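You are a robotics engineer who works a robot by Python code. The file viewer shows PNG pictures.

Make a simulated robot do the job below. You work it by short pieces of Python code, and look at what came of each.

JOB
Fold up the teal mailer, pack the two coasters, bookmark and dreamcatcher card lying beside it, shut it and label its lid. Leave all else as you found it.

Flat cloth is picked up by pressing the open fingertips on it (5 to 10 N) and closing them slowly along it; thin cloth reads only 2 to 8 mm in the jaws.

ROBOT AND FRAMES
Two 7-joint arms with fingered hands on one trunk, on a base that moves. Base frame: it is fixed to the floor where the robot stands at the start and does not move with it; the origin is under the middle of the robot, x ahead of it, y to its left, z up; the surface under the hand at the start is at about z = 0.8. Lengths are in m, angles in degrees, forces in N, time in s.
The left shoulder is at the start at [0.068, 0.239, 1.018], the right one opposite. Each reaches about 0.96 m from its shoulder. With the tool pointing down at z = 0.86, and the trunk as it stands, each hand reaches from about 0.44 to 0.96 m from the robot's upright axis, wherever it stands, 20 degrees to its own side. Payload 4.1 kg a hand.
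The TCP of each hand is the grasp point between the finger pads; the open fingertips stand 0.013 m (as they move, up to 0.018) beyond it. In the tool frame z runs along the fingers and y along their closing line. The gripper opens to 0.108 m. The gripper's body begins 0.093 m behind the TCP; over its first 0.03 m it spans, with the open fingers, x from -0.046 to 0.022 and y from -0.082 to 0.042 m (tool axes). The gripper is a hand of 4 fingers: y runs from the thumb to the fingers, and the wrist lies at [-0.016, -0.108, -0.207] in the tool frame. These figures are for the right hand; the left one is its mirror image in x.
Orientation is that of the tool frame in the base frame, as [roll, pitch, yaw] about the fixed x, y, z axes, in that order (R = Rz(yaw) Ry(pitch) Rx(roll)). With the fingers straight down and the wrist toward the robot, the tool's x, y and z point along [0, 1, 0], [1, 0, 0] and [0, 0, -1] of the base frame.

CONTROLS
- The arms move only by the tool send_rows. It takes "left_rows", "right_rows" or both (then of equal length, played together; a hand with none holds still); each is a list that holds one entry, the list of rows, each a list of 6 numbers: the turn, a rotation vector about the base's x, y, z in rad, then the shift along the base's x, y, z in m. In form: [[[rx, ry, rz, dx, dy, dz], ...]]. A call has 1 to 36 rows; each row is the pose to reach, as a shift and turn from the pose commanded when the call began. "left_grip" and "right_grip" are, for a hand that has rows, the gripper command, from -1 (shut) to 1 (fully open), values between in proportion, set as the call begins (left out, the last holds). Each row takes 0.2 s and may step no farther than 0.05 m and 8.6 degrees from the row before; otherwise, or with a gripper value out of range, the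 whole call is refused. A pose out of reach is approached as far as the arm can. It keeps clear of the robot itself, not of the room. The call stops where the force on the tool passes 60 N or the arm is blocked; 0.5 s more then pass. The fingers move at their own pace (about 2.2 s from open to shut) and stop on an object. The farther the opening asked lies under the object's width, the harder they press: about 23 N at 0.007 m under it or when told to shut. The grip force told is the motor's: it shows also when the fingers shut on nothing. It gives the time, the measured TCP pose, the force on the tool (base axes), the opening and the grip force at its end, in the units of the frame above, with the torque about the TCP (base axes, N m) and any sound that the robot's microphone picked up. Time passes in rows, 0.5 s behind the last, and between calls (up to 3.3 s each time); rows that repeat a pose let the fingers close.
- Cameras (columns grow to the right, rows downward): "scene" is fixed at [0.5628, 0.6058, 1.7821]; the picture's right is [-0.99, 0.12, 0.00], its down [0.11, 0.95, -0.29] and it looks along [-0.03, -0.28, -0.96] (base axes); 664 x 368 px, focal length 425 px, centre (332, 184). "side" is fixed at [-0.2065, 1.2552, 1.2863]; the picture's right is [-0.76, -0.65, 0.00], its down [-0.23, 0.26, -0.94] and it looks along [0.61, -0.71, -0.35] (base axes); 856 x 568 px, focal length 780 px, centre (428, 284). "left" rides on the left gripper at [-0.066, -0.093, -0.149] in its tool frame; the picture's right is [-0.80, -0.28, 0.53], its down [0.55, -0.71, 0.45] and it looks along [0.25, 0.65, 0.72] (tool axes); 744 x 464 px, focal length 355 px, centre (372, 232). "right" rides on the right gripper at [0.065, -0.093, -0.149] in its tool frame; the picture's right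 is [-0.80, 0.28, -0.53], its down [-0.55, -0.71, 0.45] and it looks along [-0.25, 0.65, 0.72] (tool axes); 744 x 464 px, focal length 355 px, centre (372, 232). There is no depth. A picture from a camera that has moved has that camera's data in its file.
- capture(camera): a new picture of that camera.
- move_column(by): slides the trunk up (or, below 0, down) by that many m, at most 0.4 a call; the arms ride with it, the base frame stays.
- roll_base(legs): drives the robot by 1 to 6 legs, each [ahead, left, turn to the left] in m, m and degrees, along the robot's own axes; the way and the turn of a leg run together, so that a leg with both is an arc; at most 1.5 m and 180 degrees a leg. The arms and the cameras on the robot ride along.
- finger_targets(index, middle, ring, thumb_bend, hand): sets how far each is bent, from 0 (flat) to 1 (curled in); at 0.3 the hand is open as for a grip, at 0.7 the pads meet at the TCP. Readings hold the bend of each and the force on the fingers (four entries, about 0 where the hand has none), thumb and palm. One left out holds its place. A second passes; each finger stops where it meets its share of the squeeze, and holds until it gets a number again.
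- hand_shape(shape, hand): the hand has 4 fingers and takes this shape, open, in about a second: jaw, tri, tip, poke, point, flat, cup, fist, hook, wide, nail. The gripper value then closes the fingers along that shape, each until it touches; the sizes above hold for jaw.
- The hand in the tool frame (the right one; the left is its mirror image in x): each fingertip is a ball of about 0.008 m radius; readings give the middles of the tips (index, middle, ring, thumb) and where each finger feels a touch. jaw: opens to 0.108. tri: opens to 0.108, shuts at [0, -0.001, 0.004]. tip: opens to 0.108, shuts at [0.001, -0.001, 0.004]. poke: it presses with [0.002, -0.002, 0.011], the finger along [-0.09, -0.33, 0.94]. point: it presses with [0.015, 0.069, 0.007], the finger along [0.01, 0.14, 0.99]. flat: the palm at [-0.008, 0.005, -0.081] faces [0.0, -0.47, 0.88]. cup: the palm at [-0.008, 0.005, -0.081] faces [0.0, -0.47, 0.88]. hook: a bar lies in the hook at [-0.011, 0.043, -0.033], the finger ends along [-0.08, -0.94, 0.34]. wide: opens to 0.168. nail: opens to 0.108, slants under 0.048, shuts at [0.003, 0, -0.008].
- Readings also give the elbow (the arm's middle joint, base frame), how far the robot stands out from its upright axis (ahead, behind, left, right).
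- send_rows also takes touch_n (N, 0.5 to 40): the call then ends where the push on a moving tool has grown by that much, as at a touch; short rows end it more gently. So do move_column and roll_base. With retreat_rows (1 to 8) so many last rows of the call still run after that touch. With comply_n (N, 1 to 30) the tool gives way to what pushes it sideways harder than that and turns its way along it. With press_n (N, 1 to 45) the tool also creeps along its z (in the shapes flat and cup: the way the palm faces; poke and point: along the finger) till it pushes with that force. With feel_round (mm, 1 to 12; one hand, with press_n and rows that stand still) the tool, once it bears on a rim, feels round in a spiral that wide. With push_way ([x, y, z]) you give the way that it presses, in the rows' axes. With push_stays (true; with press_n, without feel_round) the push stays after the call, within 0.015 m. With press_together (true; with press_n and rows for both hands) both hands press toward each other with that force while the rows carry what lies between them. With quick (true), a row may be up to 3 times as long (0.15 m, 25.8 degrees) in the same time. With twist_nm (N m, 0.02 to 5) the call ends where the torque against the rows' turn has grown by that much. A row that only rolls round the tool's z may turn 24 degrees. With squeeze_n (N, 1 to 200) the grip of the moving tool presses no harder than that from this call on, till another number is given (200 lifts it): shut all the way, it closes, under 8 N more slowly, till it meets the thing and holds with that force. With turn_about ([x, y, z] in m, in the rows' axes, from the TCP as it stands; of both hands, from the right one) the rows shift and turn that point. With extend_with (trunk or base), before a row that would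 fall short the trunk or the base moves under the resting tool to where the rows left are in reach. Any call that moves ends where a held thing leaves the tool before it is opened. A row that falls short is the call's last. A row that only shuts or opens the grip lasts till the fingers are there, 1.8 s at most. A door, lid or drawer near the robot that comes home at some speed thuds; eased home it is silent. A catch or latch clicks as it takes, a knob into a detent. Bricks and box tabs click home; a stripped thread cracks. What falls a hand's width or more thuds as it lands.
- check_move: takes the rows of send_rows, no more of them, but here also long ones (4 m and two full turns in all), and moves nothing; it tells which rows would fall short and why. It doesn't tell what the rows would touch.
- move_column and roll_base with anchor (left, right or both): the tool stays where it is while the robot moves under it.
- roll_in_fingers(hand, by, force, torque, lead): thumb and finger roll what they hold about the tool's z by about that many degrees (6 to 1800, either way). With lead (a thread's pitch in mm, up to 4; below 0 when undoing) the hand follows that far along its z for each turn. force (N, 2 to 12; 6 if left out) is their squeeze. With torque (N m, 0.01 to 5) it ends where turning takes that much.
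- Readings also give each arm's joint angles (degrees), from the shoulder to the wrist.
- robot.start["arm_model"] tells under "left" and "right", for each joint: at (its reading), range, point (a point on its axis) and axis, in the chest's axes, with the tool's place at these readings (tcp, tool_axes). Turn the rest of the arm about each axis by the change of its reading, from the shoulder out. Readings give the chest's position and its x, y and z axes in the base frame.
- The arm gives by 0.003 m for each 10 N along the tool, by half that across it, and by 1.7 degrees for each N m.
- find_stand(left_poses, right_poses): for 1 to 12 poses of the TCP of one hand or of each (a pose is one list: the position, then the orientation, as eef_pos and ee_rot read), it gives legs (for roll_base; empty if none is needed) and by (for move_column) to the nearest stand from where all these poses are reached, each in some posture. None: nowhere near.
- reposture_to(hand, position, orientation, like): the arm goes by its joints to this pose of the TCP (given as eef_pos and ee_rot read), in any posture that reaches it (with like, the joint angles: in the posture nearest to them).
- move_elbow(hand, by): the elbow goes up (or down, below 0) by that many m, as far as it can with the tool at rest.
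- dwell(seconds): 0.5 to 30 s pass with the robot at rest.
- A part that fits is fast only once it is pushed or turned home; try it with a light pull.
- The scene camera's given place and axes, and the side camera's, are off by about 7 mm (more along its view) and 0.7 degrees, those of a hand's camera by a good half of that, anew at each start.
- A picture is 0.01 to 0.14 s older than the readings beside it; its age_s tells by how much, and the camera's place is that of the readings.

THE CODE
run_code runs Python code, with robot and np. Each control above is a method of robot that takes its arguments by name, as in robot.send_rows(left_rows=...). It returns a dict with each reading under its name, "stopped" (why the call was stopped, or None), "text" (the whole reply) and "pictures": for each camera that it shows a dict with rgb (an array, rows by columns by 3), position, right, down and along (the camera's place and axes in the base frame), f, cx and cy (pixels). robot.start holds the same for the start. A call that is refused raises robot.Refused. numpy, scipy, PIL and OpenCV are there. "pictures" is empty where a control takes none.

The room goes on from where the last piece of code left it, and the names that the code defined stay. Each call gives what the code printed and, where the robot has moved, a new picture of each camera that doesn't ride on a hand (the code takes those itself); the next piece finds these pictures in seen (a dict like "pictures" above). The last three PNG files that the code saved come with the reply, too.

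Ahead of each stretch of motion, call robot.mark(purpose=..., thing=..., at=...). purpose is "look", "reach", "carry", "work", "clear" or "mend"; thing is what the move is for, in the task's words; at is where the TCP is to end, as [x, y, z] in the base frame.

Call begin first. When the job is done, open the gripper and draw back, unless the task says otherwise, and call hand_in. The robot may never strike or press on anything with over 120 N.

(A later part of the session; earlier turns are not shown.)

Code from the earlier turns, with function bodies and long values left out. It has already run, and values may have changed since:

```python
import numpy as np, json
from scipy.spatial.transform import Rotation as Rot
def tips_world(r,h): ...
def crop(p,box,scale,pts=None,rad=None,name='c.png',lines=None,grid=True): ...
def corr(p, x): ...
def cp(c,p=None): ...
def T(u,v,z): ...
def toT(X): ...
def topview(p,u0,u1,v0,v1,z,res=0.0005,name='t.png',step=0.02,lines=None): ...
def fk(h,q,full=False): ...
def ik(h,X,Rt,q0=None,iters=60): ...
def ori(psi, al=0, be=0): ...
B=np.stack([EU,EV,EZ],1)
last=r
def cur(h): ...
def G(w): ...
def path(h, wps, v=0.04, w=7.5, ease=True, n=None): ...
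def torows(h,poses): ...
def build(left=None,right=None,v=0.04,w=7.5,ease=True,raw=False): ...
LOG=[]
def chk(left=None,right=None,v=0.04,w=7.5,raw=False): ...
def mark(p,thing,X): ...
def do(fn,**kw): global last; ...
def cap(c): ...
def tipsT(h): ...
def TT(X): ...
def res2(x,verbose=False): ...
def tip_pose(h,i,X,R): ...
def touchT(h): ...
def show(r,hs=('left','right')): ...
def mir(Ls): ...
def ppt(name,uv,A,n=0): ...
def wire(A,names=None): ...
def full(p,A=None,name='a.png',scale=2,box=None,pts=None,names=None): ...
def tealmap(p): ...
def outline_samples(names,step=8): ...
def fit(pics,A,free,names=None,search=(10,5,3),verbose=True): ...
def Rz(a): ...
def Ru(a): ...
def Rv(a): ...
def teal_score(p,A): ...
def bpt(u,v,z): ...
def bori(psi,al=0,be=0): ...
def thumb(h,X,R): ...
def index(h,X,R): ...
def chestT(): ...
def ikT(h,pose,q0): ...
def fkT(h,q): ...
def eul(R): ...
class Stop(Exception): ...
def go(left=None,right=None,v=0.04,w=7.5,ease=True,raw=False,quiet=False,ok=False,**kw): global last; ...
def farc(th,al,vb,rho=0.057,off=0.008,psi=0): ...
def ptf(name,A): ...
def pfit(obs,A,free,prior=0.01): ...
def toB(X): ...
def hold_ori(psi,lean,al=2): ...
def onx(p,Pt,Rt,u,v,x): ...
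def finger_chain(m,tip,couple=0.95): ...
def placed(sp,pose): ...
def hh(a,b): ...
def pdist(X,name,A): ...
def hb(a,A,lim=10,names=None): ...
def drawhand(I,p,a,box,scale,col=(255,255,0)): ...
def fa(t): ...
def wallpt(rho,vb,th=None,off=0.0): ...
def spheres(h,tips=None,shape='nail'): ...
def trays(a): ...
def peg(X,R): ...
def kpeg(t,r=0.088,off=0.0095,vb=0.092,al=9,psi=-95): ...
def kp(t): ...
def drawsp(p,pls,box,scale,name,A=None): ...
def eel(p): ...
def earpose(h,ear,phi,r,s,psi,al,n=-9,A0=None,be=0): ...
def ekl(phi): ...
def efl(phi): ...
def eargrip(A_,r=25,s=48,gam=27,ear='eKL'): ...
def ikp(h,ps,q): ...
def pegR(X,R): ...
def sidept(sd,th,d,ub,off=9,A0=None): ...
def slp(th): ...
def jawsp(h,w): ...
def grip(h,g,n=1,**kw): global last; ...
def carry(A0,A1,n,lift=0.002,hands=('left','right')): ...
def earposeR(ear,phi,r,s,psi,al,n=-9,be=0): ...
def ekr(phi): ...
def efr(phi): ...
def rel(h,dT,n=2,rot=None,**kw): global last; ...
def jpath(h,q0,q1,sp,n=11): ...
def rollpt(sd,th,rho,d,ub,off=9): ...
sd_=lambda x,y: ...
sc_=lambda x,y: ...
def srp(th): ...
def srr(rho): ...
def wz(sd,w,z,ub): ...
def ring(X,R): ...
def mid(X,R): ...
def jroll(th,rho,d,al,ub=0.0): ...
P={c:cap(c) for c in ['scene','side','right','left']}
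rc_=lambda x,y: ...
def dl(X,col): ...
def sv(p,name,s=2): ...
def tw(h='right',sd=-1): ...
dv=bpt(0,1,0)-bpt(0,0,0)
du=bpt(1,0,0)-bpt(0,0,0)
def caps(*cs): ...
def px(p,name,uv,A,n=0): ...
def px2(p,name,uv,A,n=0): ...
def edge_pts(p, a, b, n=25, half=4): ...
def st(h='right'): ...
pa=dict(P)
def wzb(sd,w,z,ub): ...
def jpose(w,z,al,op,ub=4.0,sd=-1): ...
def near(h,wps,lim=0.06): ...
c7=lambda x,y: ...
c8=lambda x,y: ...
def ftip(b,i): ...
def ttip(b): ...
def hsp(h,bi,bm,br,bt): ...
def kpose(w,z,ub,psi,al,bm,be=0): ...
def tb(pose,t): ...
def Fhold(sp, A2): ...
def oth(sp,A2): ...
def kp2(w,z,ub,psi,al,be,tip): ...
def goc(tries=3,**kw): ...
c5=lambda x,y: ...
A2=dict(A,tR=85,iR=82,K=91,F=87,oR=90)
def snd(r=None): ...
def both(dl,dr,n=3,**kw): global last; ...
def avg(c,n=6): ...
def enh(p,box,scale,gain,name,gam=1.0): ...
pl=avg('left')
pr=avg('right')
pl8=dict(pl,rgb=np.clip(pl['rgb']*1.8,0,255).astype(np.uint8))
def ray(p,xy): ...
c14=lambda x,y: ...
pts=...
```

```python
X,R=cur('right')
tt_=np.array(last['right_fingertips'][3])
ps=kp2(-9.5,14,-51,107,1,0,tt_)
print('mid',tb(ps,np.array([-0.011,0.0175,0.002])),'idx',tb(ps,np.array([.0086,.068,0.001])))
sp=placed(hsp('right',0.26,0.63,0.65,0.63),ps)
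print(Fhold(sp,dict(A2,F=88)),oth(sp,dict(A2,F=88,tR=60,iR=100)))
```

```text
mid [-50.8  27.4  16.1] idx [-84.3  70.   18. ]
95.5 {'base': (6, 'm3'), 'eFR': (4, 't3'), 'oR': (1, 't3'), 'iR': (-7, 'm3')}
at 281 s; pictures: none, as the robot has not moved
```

```python
sp=placed(hsp('right',0.26,0.63,0.65,0.63),cur('right'));print('now',Fhold(sp,dict(A2,F=88)))
for psi,ub,bi,be in [(110,-51,0.26,0),(110,-51,0.15,0),(110,-54,0.15,0),(110,-53,0.2,-3),(110,-51,0.15,-4)]:
    ps=kp2(-9.5,14,ub,psi,1,be,tt_)
    sp=placed(hsp('right',bi,0.63,0.65,0.63),ps)
    print(psi,ub,bi,be,'mid',tb(ps,np.array([-0.011,0.0175,0.002])),Fhold(sp,dict(A2,F=88)),oth(sp,dict(A2,F=88,tR=60,iR=105)))
```

```text
now 89.5
110 -51 0.26 0 mid [-52.7  27.4  16.1] 93.0 {'base': (6, 'm3'), 'F': (5, 'm1'), 'eFR': (4, 't3'), 'oR': (1, 't3'), 'iR': (-4, 'm3')}
110 -51 0.15 0 mid [-52.7  27.4  16.1] 90.0 {'base': (6, 'm3'), 'F': (5, 'm1'), 'eFR': (4, 't3'), 'oR': (1, 't3'), 'iR': (-4, 'm3')}
110 -54 0.15 0 mid [-55.7  27.4  16.1] 87.5 {'base': (6, 'm3'), 'F': (2, 'm1'), 'eFR': (4, 't3'), 'oR': (1, 't3'), 'iR': (-4, 'm3')}
110 -53 0.2 -3 mid [-54.8  27.4  16.7] 87.5 {'base': (6, 'm3'), 'F': (1, 'm1'), 'eFR': (4, 't3'), 'oR': (1, 't3'), 'iR': (-4, 'm3')}
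110 -51 0.15 -4 mid [-52.9  27.3  16.9] 87.0 {'base': (7, 'm3'), 'F': (2, 'm1'), 'eFR': (4, 't3'), 'oR': (1, 't3'), 'iR': (-4, 'm3')}
at 281 s; pictures: none, as the robot has not moved
```

```python
ps=kp2(-9.0,14.5,-53,110,1,0,tt_)
near('right',[ps],0.03)
mark('work','right inner wall of the mailer',ps[0])
do('finger_targets',index=0.16,hand='right')
goc(right=[ps],v=0.004,w=2)
st();print(last['right_bend'],last['right_fingertips'])
caps('left');full(P['left'],dict(A2,K=87),'a.png',5,box=(260,0,480,130))
do('finger_targets',middle=0.85,ring=0.85,thumb_bend=0.8,hand='right')
st();print(last['right_bend'],last['right_fingertips'],snd())
print([l for l in last['text'].split('\n') if not l.startswith(('left_','right_','chest','stands','robot','trunk'))])
caps('left');full(P['left'],dict(A2,K=87),'l.png',5,box=(260,0,480,130))
```

```text
t 282.5 stopped: None
  left T [-67.2 104.9 822.9] rot [-179.5, -26.0, 44.6] F [-1.  -0.8 -0.5] w 0.0 ff [15.0, 3.6, 4.6, 0.0, 22.8, 0.0] q [48.3, 45.0, -77.8, 104.6, 18.5, -45.2, 22.1]
     touch T [[-74.1, 104.6, 816.1], [-61.9, 112.6, 826.3], [-46.9, 120.5, 836.3], [-68.8, 110.9, 820.4]]
  right T [-182.8  -64.2  835. ] rot [179.1, 3.2, -149.2] F [ 0.4 -0.  -0.8] w 0.087 ff [0.1, 1.2, 1.4, 0.1, 0.3, 0.1] q [54.5, 46.5, -71.5, 108.2, 88.4, -49.7, -43.2]
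     touch T [None, [-196.5, -9.1, 871.2], [-153.6, -50.0, 834.8], None]
t 284.2 stopped: None
  left T [-67.3 105.3 822.6] rot [-179.5, -26.0, 44.5] F [ 0.3 -1.5  0.4] w 0.0 ff [14.6, 3.9, 4.9, 0.1, 22.7, 0.0] q [48.3, 45.0, -77.8, 104.6, 18.5, -45.2, 22.1]
     touch T [[-73.5, 105.1, 816.5], [-61.7, 113.2, 826.1], [-48.0, 121.7, 835.6], [-68.6, 111.5, 820.2]]
  right T [-185.7  -62.5  820.4] rot [178.9, 0.0, -149.0] F [1.8 1.5 1.3] w 0.0893 ff [0.2, 1.0, 0.6, 0.0, 0.0, 0.1] q [54.5, 44.5, -71.8, 105.0, 91.3, -51.4, -44.8]
     touch T [None, [-178.7, -48.6, 817.4], [-157.6, -49.6, 818.6], None]
ff [0.2, 1.0, 0.6, 0.0, 0.0, 0.1] F [1.3, 2.0, 1.3] w 0.0893 [[np.float64(-97.2), np.float64(-31.1), np.float64(27.4)], [np.float64(-54.0), np.float64(-83.0), np.float64(18.9)], [np.float64(-32.2), np.float64(-82.6), np.float64(19.0)], [np.float64(-51.5), np.float64(-124.8), np.float64(15.6)]]
[0.17, 0.64, 0.68, 0.6] [[0.0105, 0.0821, -0.0064], [-0.0123, 0.0184, 0.0009], [-0.033, 0.0113, 0.0006], [-0.0004, -0.0218, 0.0034]]
t 285.4 stopped: None
  left T [-67.1 105.4 823.6] rot [-179.5, -26.0, 44.6] F [2.2 1.2 0.5] w 0.0 ff [14.2, 3.8, 5.0, 0.0, 22.6, 0.1] q [48.4, 45.1, -77.8, 104.5, 18.6, -45.1, 22.0]
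     touch T [[-73.1, 105.5, 816.1], [-61.4, 112.9, 826.4], [-48.9, 121.2, 835.0], [-68.9, 111.7, 821.1]]
  right T [-186.3  -63.4  819.4] rot [179.4, 0.0, -148.4] F [-1.9 -2.7 -0.2] w 0.0783 ff [5.9, 5.0, 7.0, 0.0, 17.3, 0.1] q [54.6, 44.5, -72.0, 105.0, 91.2, -51.7, -45.0]
     touch T [[-202.5, -17.3, 870.7], [-180.1, -54.8, 817.0], [-162.6, -56.8, 821.1], [-183.3, -69.4, 816.2]]
ff [5.9, 5.0, 7.0, 0.0, 17.3, 0.1] F [-1.0, -3.1, -0.2] w 0.0783 [[np.float64(-97.4), np.float64(-32.1), np.float64(25.7)], [np.float64(-54.1), np.float64(-90.5), np.float64(16.3)], [np.float64(-35.2), np.float64(-90.5), np.float64(22.8)], [np.float64(-56.4), np.float64(-116.4), np.float64(14.9)]]
[0.17, 0.69, 0.72, 0.68] [[0.0093, 0.082, -0.0064], [-0.0106, 0.012, 0.0022], [-0.0283, 0.0054, -0.0043], [0.0007, -0.0114, 0.0034]] {}
['time: 285.4']
at 286 s; pictures: scene, side, a.png, l.png
```

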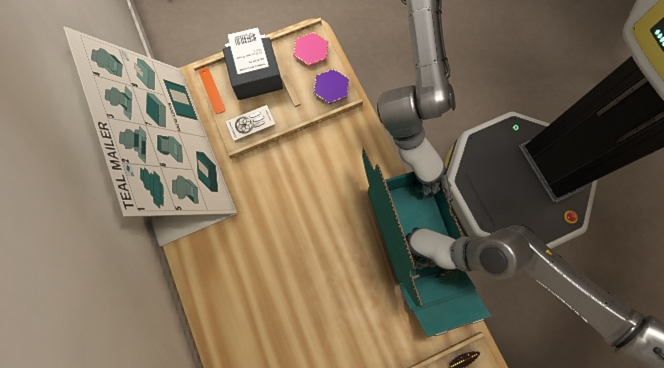

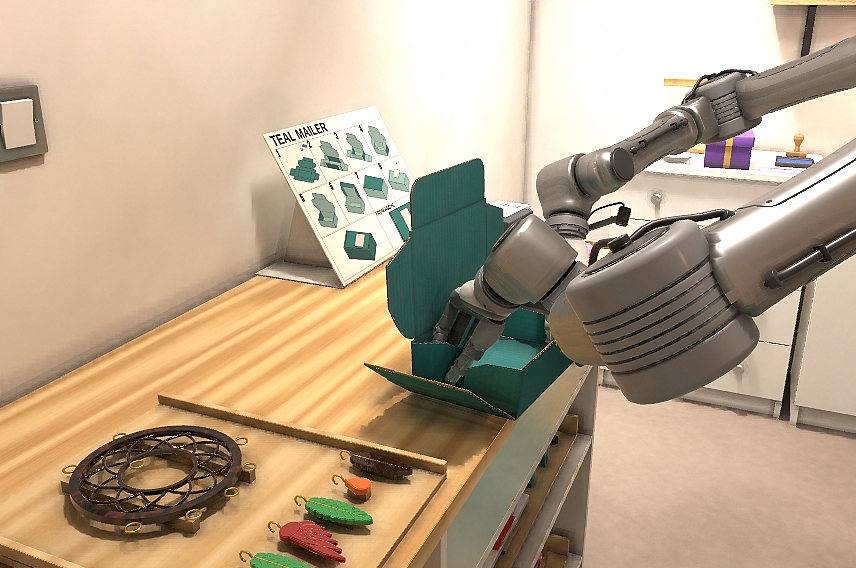

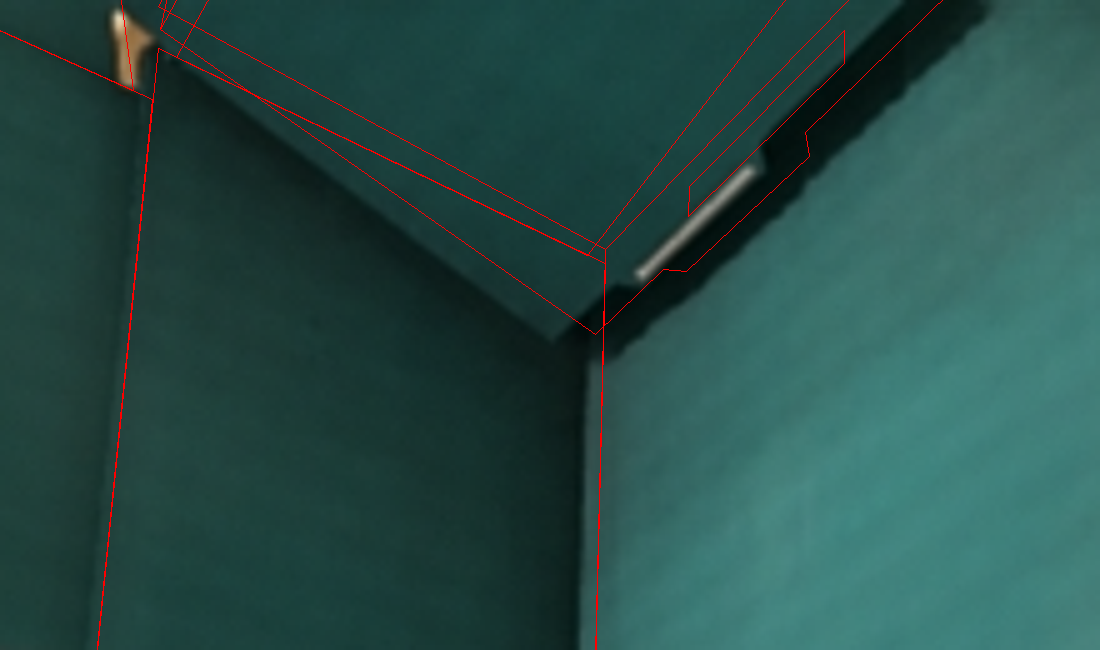

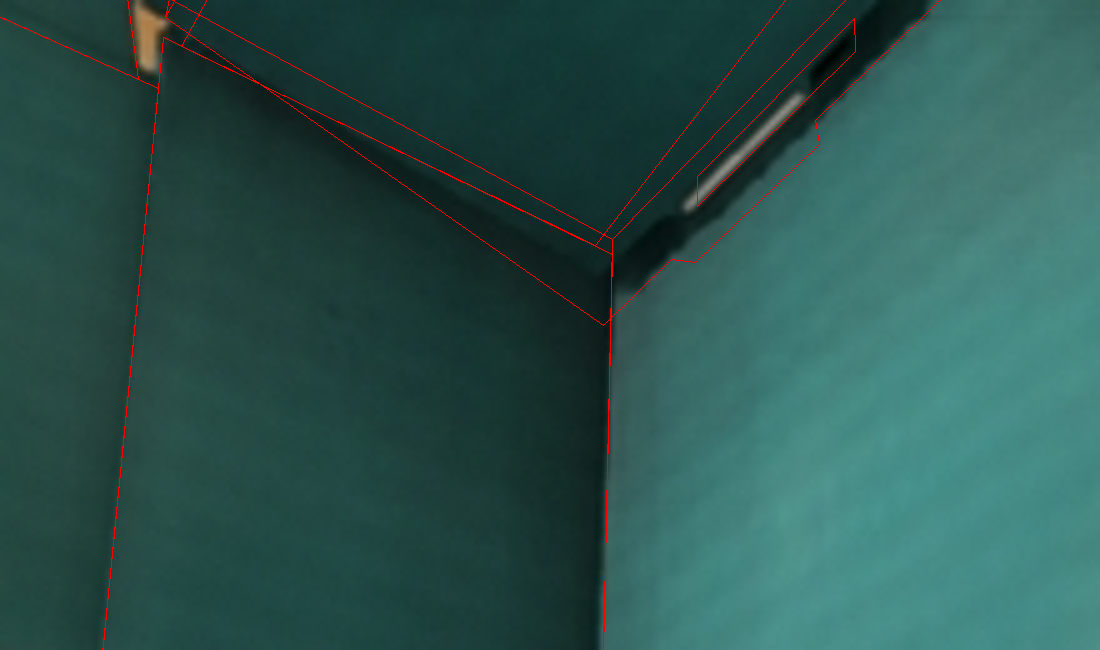

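```python
do('finger_targets',index=0.06,middle=0.88,ring=0.88,thumb_bend=0.82,hand='right')
st();print(last['right_bend'],last['right_fingertips'],snd())
print([l for l in last['text'].split('\n') if not l.startswith(('left_','right_','chest','stands','robot','trunk'))])
pl=avg('left')
enh(pl,(350,0,450,80),12,3.5,'l.png',0.8)
caps('right');crop(P['right'],(295,150,650,464),3,name='c.png')
```

```text
t 286.4 stopped: None
  left T [-66.9 105.7 823.3] rot [-179.5, -26.0, 44.6] F [2.4 2.5 1.1] w 0.0 ff [14.4, 3.4, 4.7, 0.0, 22.6, 0.0] q [48.3, 45.1, -77.8, 104.5, 18.6, -45.1, 22.0]
     touch T [[-73.7, 105.8, 816.8], [-61.2, 113.2, 826.6], [-48.3, 121.1, 836.0], [-70.0, 112.8, 820.0]]
  right T [-186.4  -63.3  819.1] rot [179.3, 0.0, -148.5] F [-2.5 -0.7 -1. ] w 0.0863 ff [1.9, 8.8, 6.4, 0.0, 16.5, 0.0] q [54.5, 44.5, -72.0, 105.0, 91.3, -51.7, -45.0]
     touch T [[-202.2, -13.9, 871.0], [-183.1, -54.1, 813.8], [-159.1, -58.0, 824.9], [-184.6, -66.5, 816.1]]
ff [1.9, 8.8, 6.4, 0.0, 16.5, 0.0] F [-2.2, -1.4, -1.0] w 0.0863 [[np.float64(-100.2), np.float64(-24.4), np.float64(31.0)], [np.float64(-55.5), np.float64(-90.8), np.float64(17.6)], [np.float64(-33.5), np.float64(-92.9), np.float64(24.3)], [np.float64(-57.5), np.float64(-114.2), np.float64(15.4)]]
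[0.1, 0.69, 0.73, 0.68] [[0.0094, 0.0902, -0.0118], [-0.0092, 0.0121, 0.0006], [-0.0291, 0.0025, -0.0062], [0.0009, -0.0091, 0.0026]] {}
['time: 286.4']
at 286 s; pictures: scene, side, l.png, c.png
```

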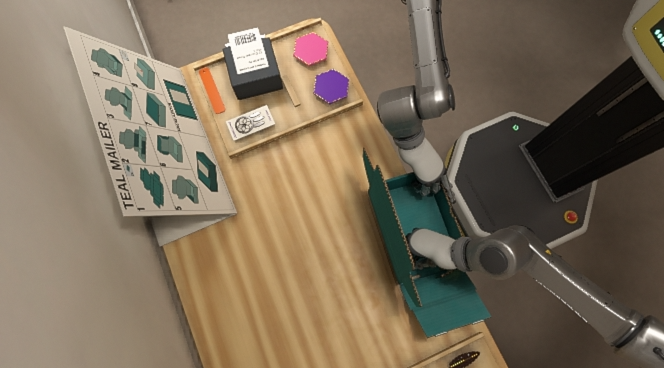

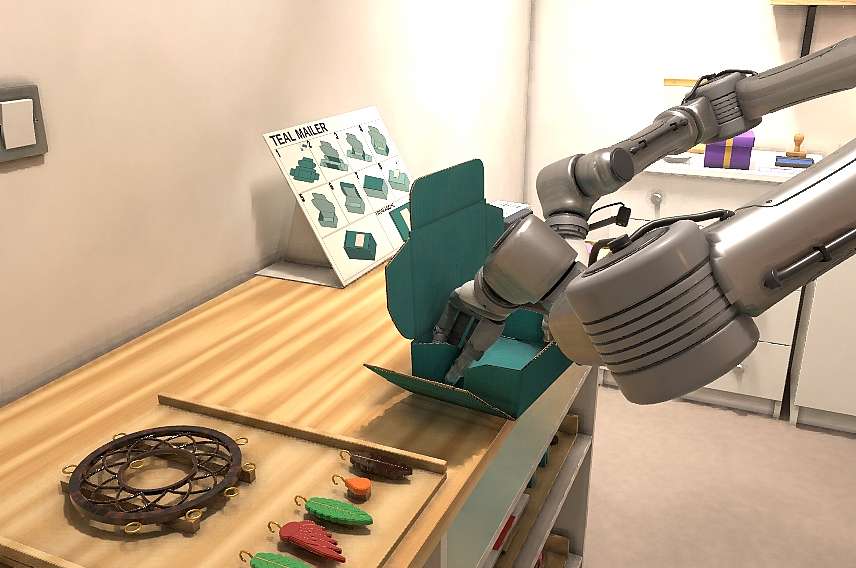

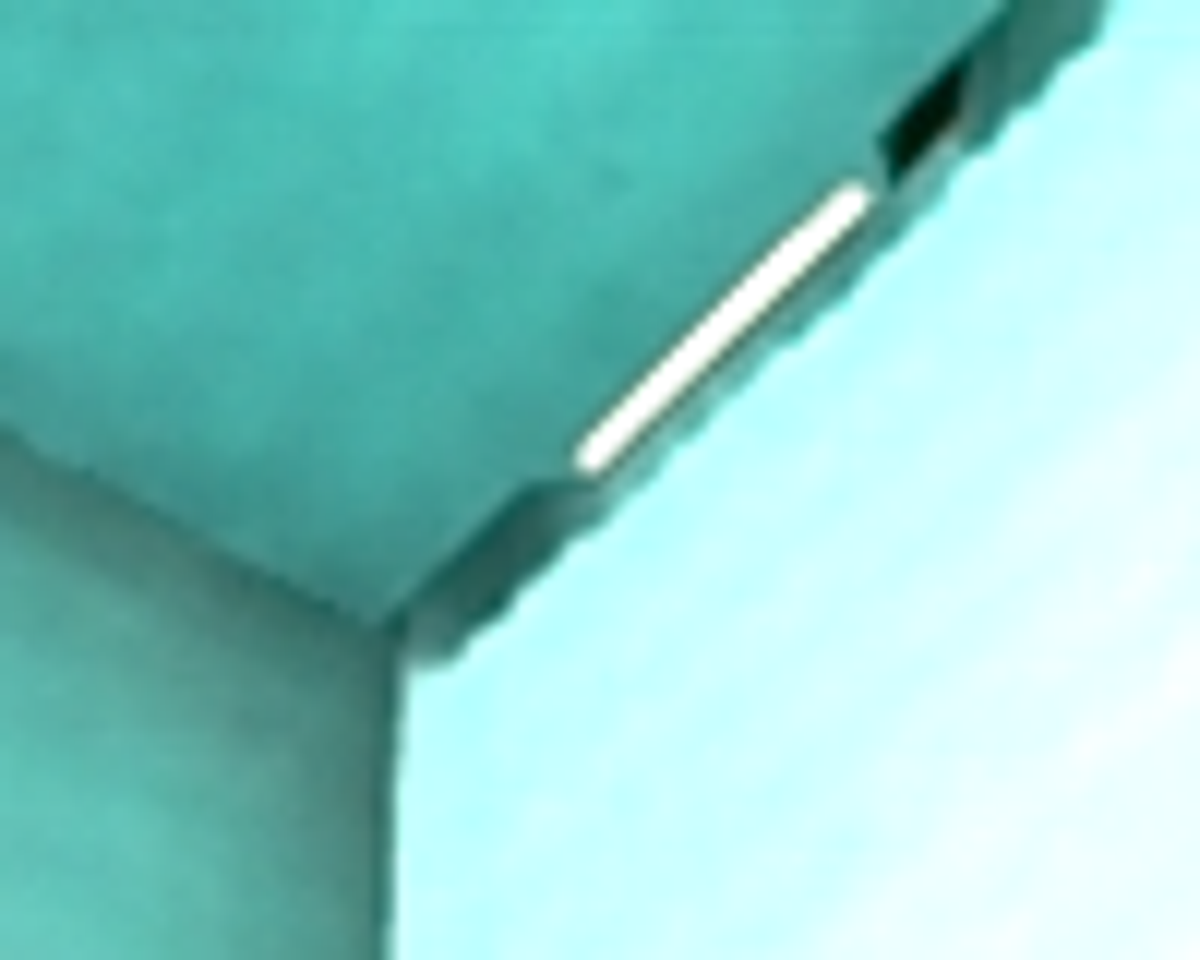

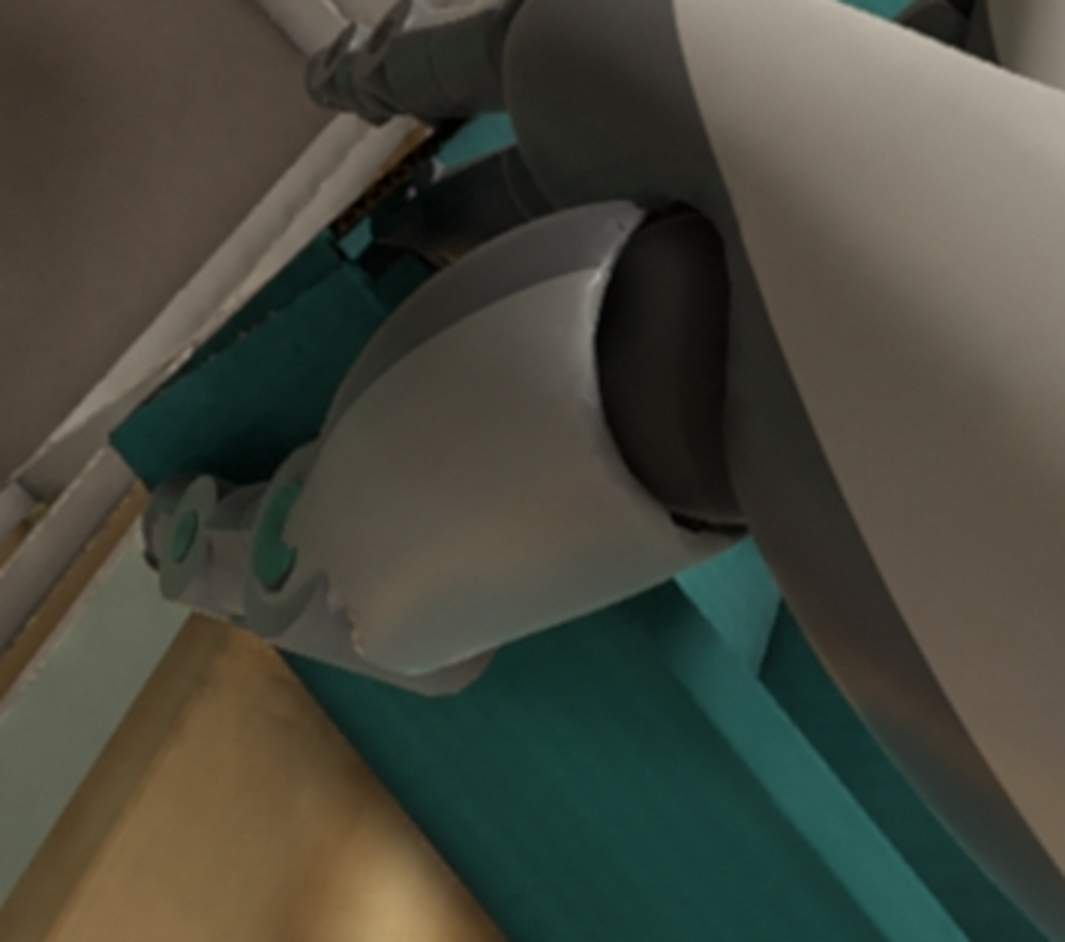

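```python
def turn(h,axisT,deg,aboutT,dT=(0,0,0),n=5,**kw):
    global last
    X,R=cur(h);ax=np.asarray(axisT,float)/np.linalg.norm(axisT);rows=[]
    for s in np.linspace(0,1,n+1)[1:]:
        Q=Rot.from_rotvec(ax*np.radians(deg)*s).as_matrix()
        d=(aboutT+Q@(X-aboutT))-X+np.asarray(dT)*s
        rows.append([float(x) for x in np.r_[B@ax*np.radians(deg)*s,B@d]])
    last=robot.send_rows(**{h+'_rows':[rows]},**kw);LOG.append(last);show(last)
tp=tipsT('right');c=(tp[1]+tp[3])/2
# fingers are on the +v side: a turn about -u lowers them
Q=Rot.from_rotvec(-du*np.radians(12)).as_matrix();print(Q@(tp[1]-c)-(tp[1]-c))
X,R=cur('right');ps=(c+Q@(X-c),Q@R)
sp=placed(hsp('right',0.1,0.69,0.73,0.68),ps);LS=placed(jawsp('left',0.0),cur('left'))
print(Fhold(placed(hsp('right',0.1,0.69,0.73,0.68),(X,R)),A2),Fhold(sp,A2),oth(sp,dict(A2,F=88,tR=60,iR=114)),hh(sp,LS),ikp('right',ps,np.array(last['right_joint angles'])))
print(tb(ps,np.array(last['right_fingertips'][0])),tb(ps,np.array(last['right_fingertips'][1])))
```

```text
[-2.08433391e-06 -2.04106422e-05 -2.45405540e-03]
85.0 88.5 {'base': (4, 'm3'), 'F': (4, 'm1'), 'eFR': (-2, 't3'), 'oR': (-5, 't3'), 'tR': (-5, 't1'), 'iR': (-2, 'm3'), 'table': (6, 'm3')} (67, 'palm', 'palm') (array([ 57.,  39., -73., 103.,  84., -63., -35.]), 0.0, 41)
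[-100.2   90.    14.4] [-55.5  22.2  15.2]
at 286 s; pictures: none, as the robot has not moved
```

```python
mark('work','right inner wall of the mailer',cur('right')[0])
turn('right',-du,10,c,dT=(0,0,-0.002),n=5)
st();print(last['right_bend'],snd(),last['right_wrist_torque'])
print([l for l in last['text'].split('\n') if not l.startswith(('left_','right_','chest','stands','robot','trunk'))])
pl=avg('left')
enh(pl,(350,0,450,80),12,3.5,'l.png',0.8)
caps('right');crop(P['right'],(295,150,650,464),3,name='c.png')
```

```text
t 287.9 stopped: None
  left T [-66.9 105.7 823.4] rot [-179.5, -26.0, 44.6] F [2.1 2.2 0.3] w 0.0 ff [13.8, 4.2, 4.5, 0.0, 22.4, 0.1] q [48.3, 45.1, -77.8, 104.5, 18.5, -45.1, 22.0]
     touch T [[-73.5, 106.6, 815.9], [-61.5, 113.3, 826.7], [-48.5, 122.1, 836.2], [-69.6, 112.3, 820.8]]
  right T [-186.9  -63.3  817.8] rot [-171.9, -3.8, -148.7] F [-3.2 -0.6  0. ] w 0.0975 ff [2.8, 9.8, 6.3, 0.0, 15.4, 0.1] q [58.9, 41.4, -75.9, 103.9, 87.1, -57.6, -36.7]
     touch T [[-203.1, -3.2, 870.0], [-183.9, -56.7, 810.3], [-158.6, -60.0, 821.6], [-185.2, -67.0, 816.2]]
ff [2.8, 9.8, 6.3, 0.0, 15.4, 0.1] F [-2.9, -1.5, 0.0] w 0.0975 [[np.float64(-106.4), np.float64(-11.9), np.float64(25.1)], [np.float64(-55.7), np.float64(-92.2), np.float64(14.1)], [np.float64(-31.3), np.float64(-94.7), np.float64(23.0)], [np.float64(-58.2), np.float64(-115.0), np.float64(17.0)]]
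[0.02, 0.7, 0.74, 0.69] {} [0.12, 0.0, 0.25]
['time: 287.9', "right joints allow a turn about the tool's z of: [130.0, -140.0]"]
at 288 s; pictures: scene, side, l.png, c.png
```

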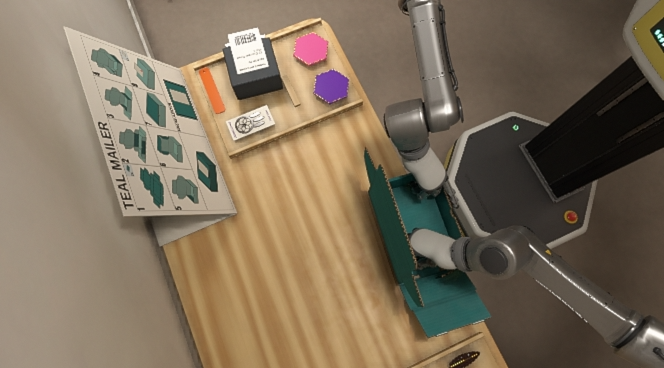

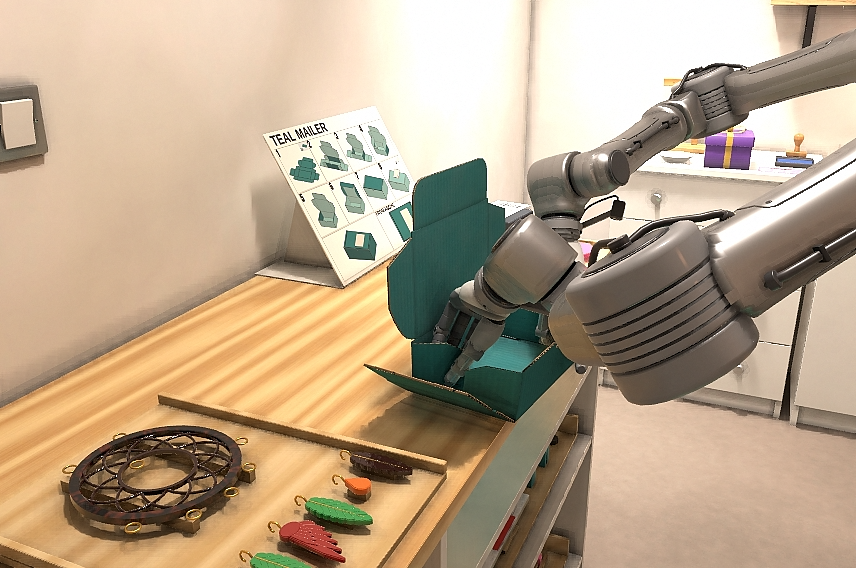

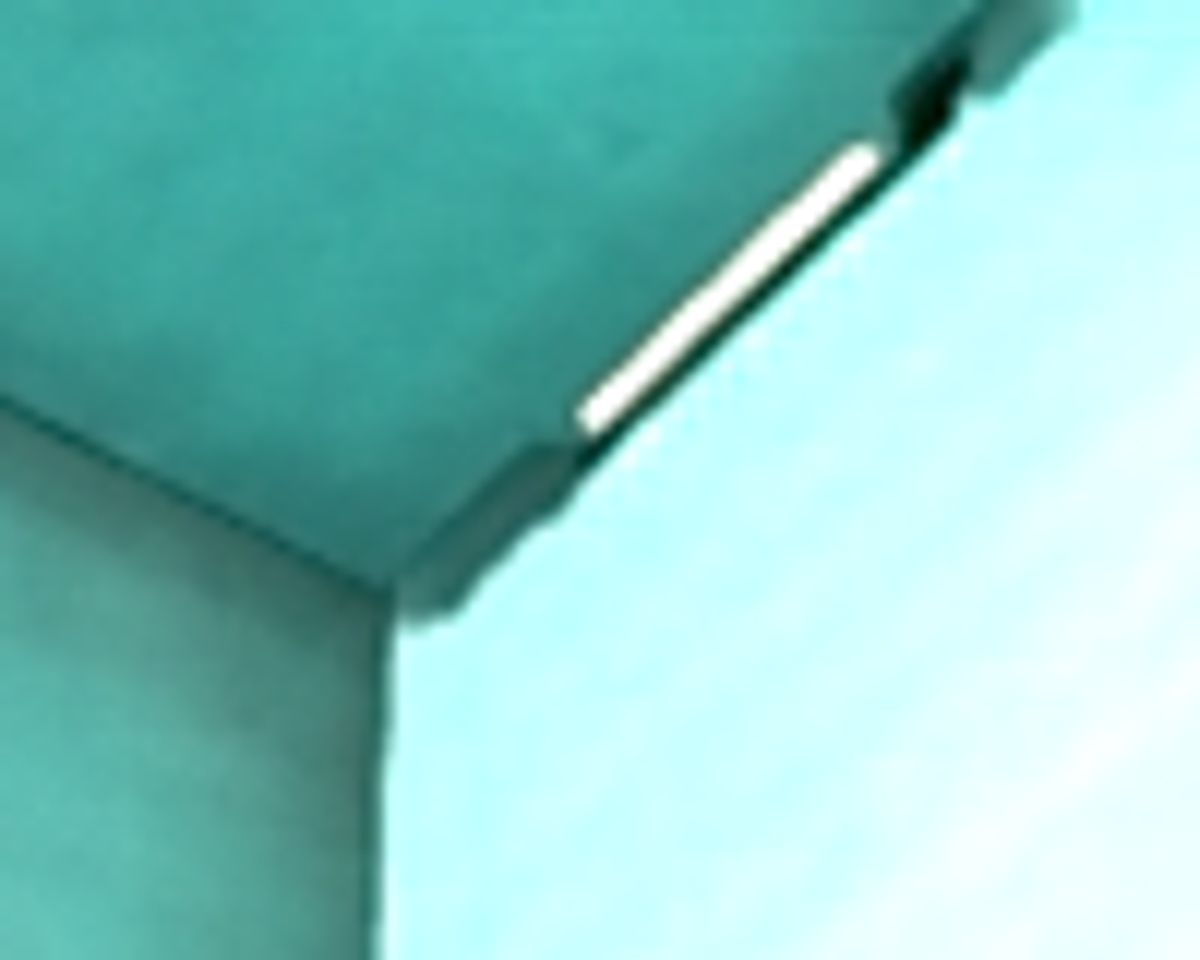

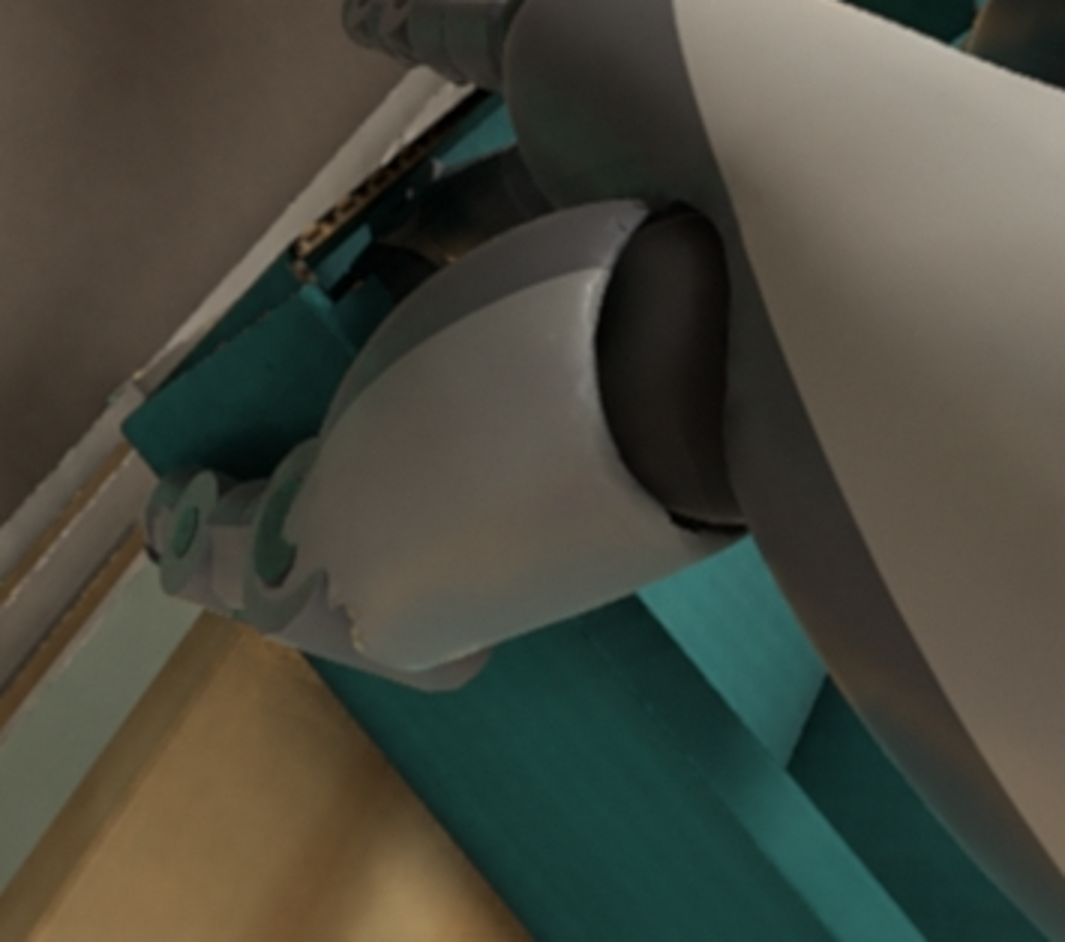

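```python
tp=tipsT('right');c=(tp[1]+tp[3])/2
turn('right',-du,5,c,dT=-0.002*dv+np.array([0,0,-0.003]),n=4)
st();print(last['right_bend'],snd(),last['right_wrist_torque'])
print([l for l in last['text'].split('\n') if not l.startswith(('left_','right_','chest','stands','robot','trunk'))])
pl=avg('left')
enh(pl,(350,0,450,80),12,3.5,'l.png',0.8)
caps('right');crop(P['right'],(295,150,650,464),3,name='c.png')
```

```text
t 289.2 stopped: None
  left T [-67.1 105.7 823.3] rot [-179.5, -26.1, 44.6] F [ 4.   2.3 -0.4] w 0.0 ff [13.8, 3.7, 4.8, 0.1, 22.0, 0.1] q [48.3, 45.0, -77.8, 104.4, 18.6, -45.0, 21.9]
     touch T [[-74.5, 106.5, 816.9], [-60.7, 114.5, 826.9], [-48.4, 121.0, 836.3], [-68.5, 111.9, 820.2]]
  right T [-187.   -63.5  818. ] rot [-168.6, -4.6, -148.2] F [-3.8 -3.1  8.7] w 0.0945 ff [14.2, 19.6, 7.0, 0.0, 13.7, 0.0] q [60.5, 40.0, -77.3, 103.1, 86.2, -60.1, -34.8]
     touch T [[-203.9, -5.5, 870.1], [-196.8, -10.4, 840.9], [-159.1, -61.0, 820.3], [-185.0, -67.1, 817.3]]
ff [14.2, 19.6, 7.0, 0.0, 13.7, 0.0] F [-2.7, -4.1, 8.7] w 0.0945 [[np.float64(-104.1), np.float64(-14.5), np.float64(17.9)], [np.float64(-55.0), np.float64(-92.9), np.float64(14.5)], [np.float64(-30.9), np.float64(-95.1), np.float64(23.5)], [np.float64(-59.2), np.float64(-115.2), np.float64(14.8)]]
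[0.04, 0.7, 0.74, 0.69] {} [0.96, -0.03, 0.58]
['time: 289.2', "right joints allow a turn about the tool's z of: [130.0, -110.0]"]
at 289 s; pictures: scene, side, l.png, c.png
```

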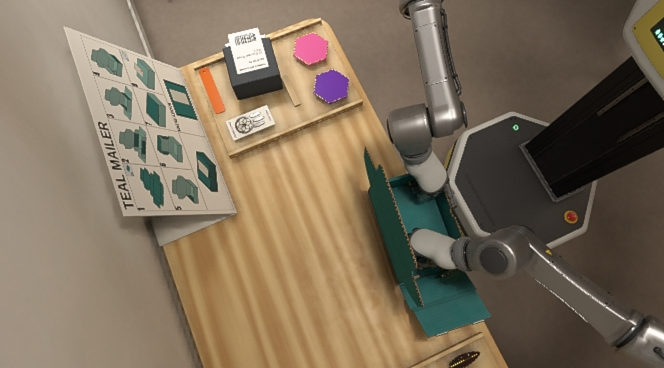

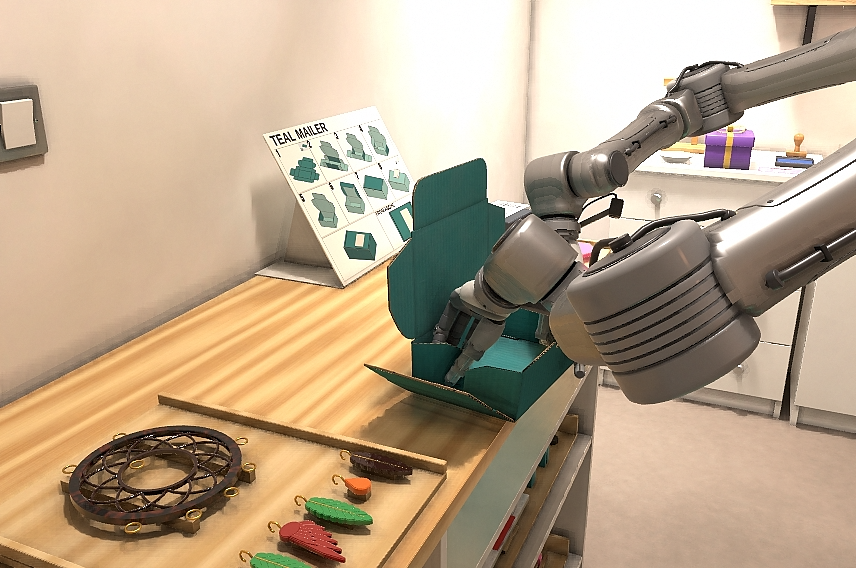

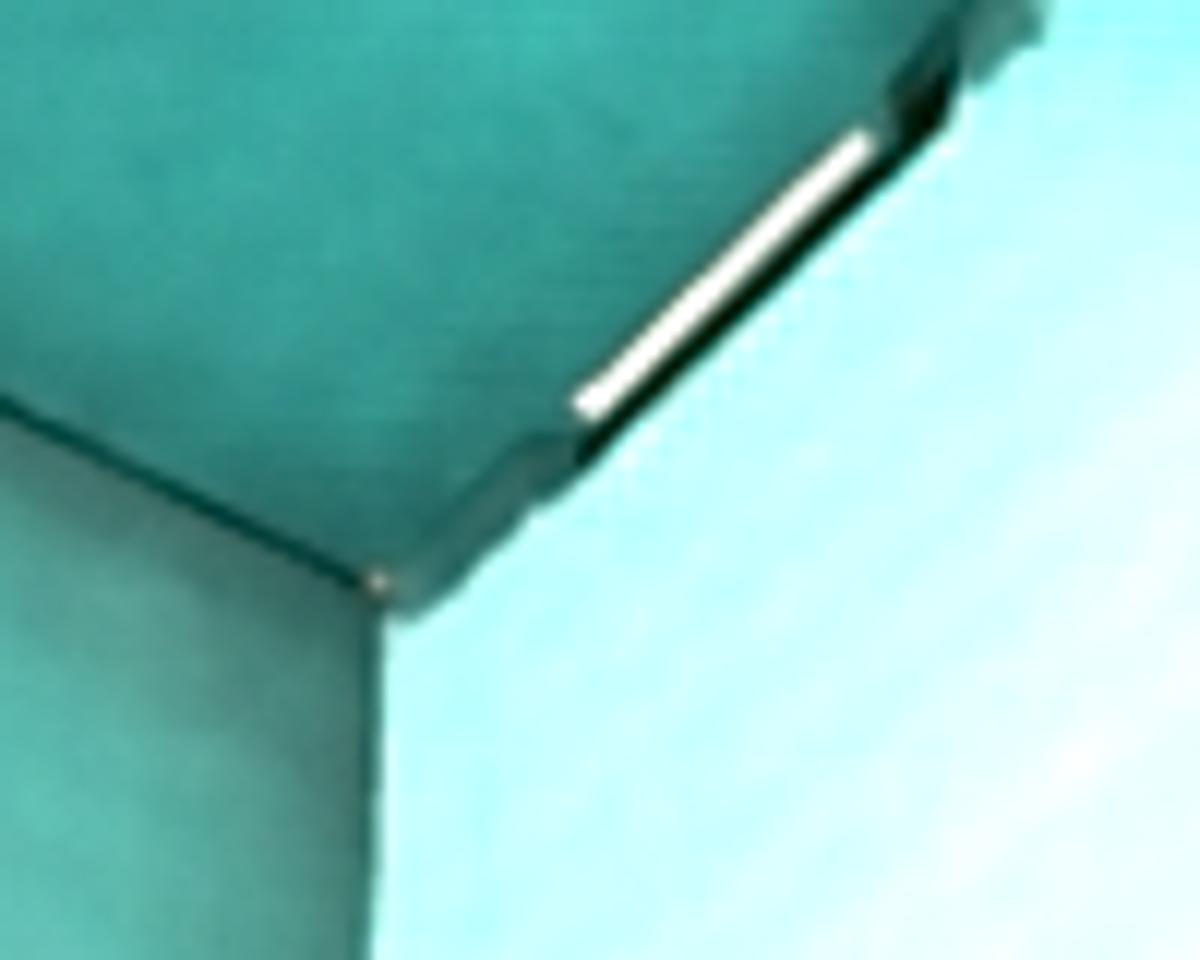

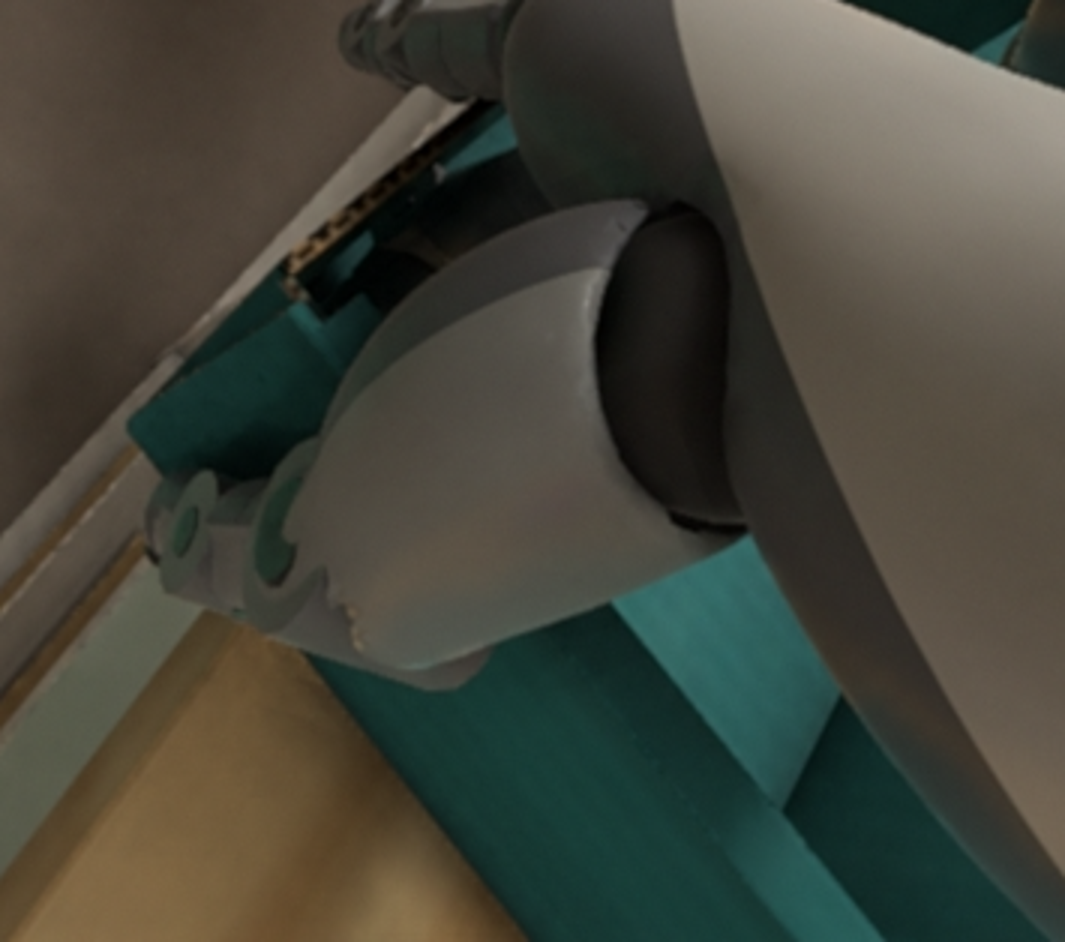

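```python
tp=tipsT('right');c=(tp[1]+tp[3])/2
mark('mend','front wall of the mailer, pinched between two fingers',cur('right')[0])
turn('right',-du,-14,c,dT=np.array([0,0,0.004]),n=5)
st();print(last['right_bend'],snd(),last['right_wrist_torque'])
pl=avg('left')
enh(pl,(350,0,450,80),12,3.5,'l.png',0.8)
caps('right');sv(P['right'],'r.png')
```

```text
t 290.6 stopped: None
  left T [-68.5 106.1 821.5] rot [-179.5, -26.0, 44.5] F [2.2 0.5 0.1] w 0.0 ff [13.7, 3.7, 5.3, 0.1, 22.2, 0.1] q [48.3, 45.1, -77.8, 104.6, 18.6, -45.1, 22.0]
     touch T [[-75.2, 107.0, 815.1], [-62.0, 113.8, 824.5], [-49.6, 122.1, 835.4], [-70.4, 112.5, 819.4]]
  right T [-185.8  -65.2  817.3] rot [-179.9, -0.6, -148.2] F [-2.2 -0.7  0.2] w 0.0926 ff [0.0, 6.3, 10.4, 0.0, 17.4, 0.0] q [54.7, 44.2, -71.9, 104.5, 91.2, -53.0, -44.9]
     touch T [None, [-181.5, -58.9, 813.7], [-156.4, -62.5, 825.5], [-184.4, -67.8, 814.7]]
ff [0.0, 6.3, 10.4, 0.0, 17.4, 0.0] F [-1.9, -1.3, 0.2] w 0.0926 [[np.float64(-108.3), np.float64(-23.5), np.float64(34.3)], [np.float64(-54.0), np.float64(-95.1), np.float64(16.3)], [np.float64(-29.4), np.float64(-97.2), np.float64(24.7)], [np.float64(-57.7), np.float64(-115.2), np.float64(14.3)]]
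[0.06, 0.71, 0.74, 0.69] {} [-0.15, -0.03, 0.3]
at 291 s; pictures: scene, side, l.png, r.png
```

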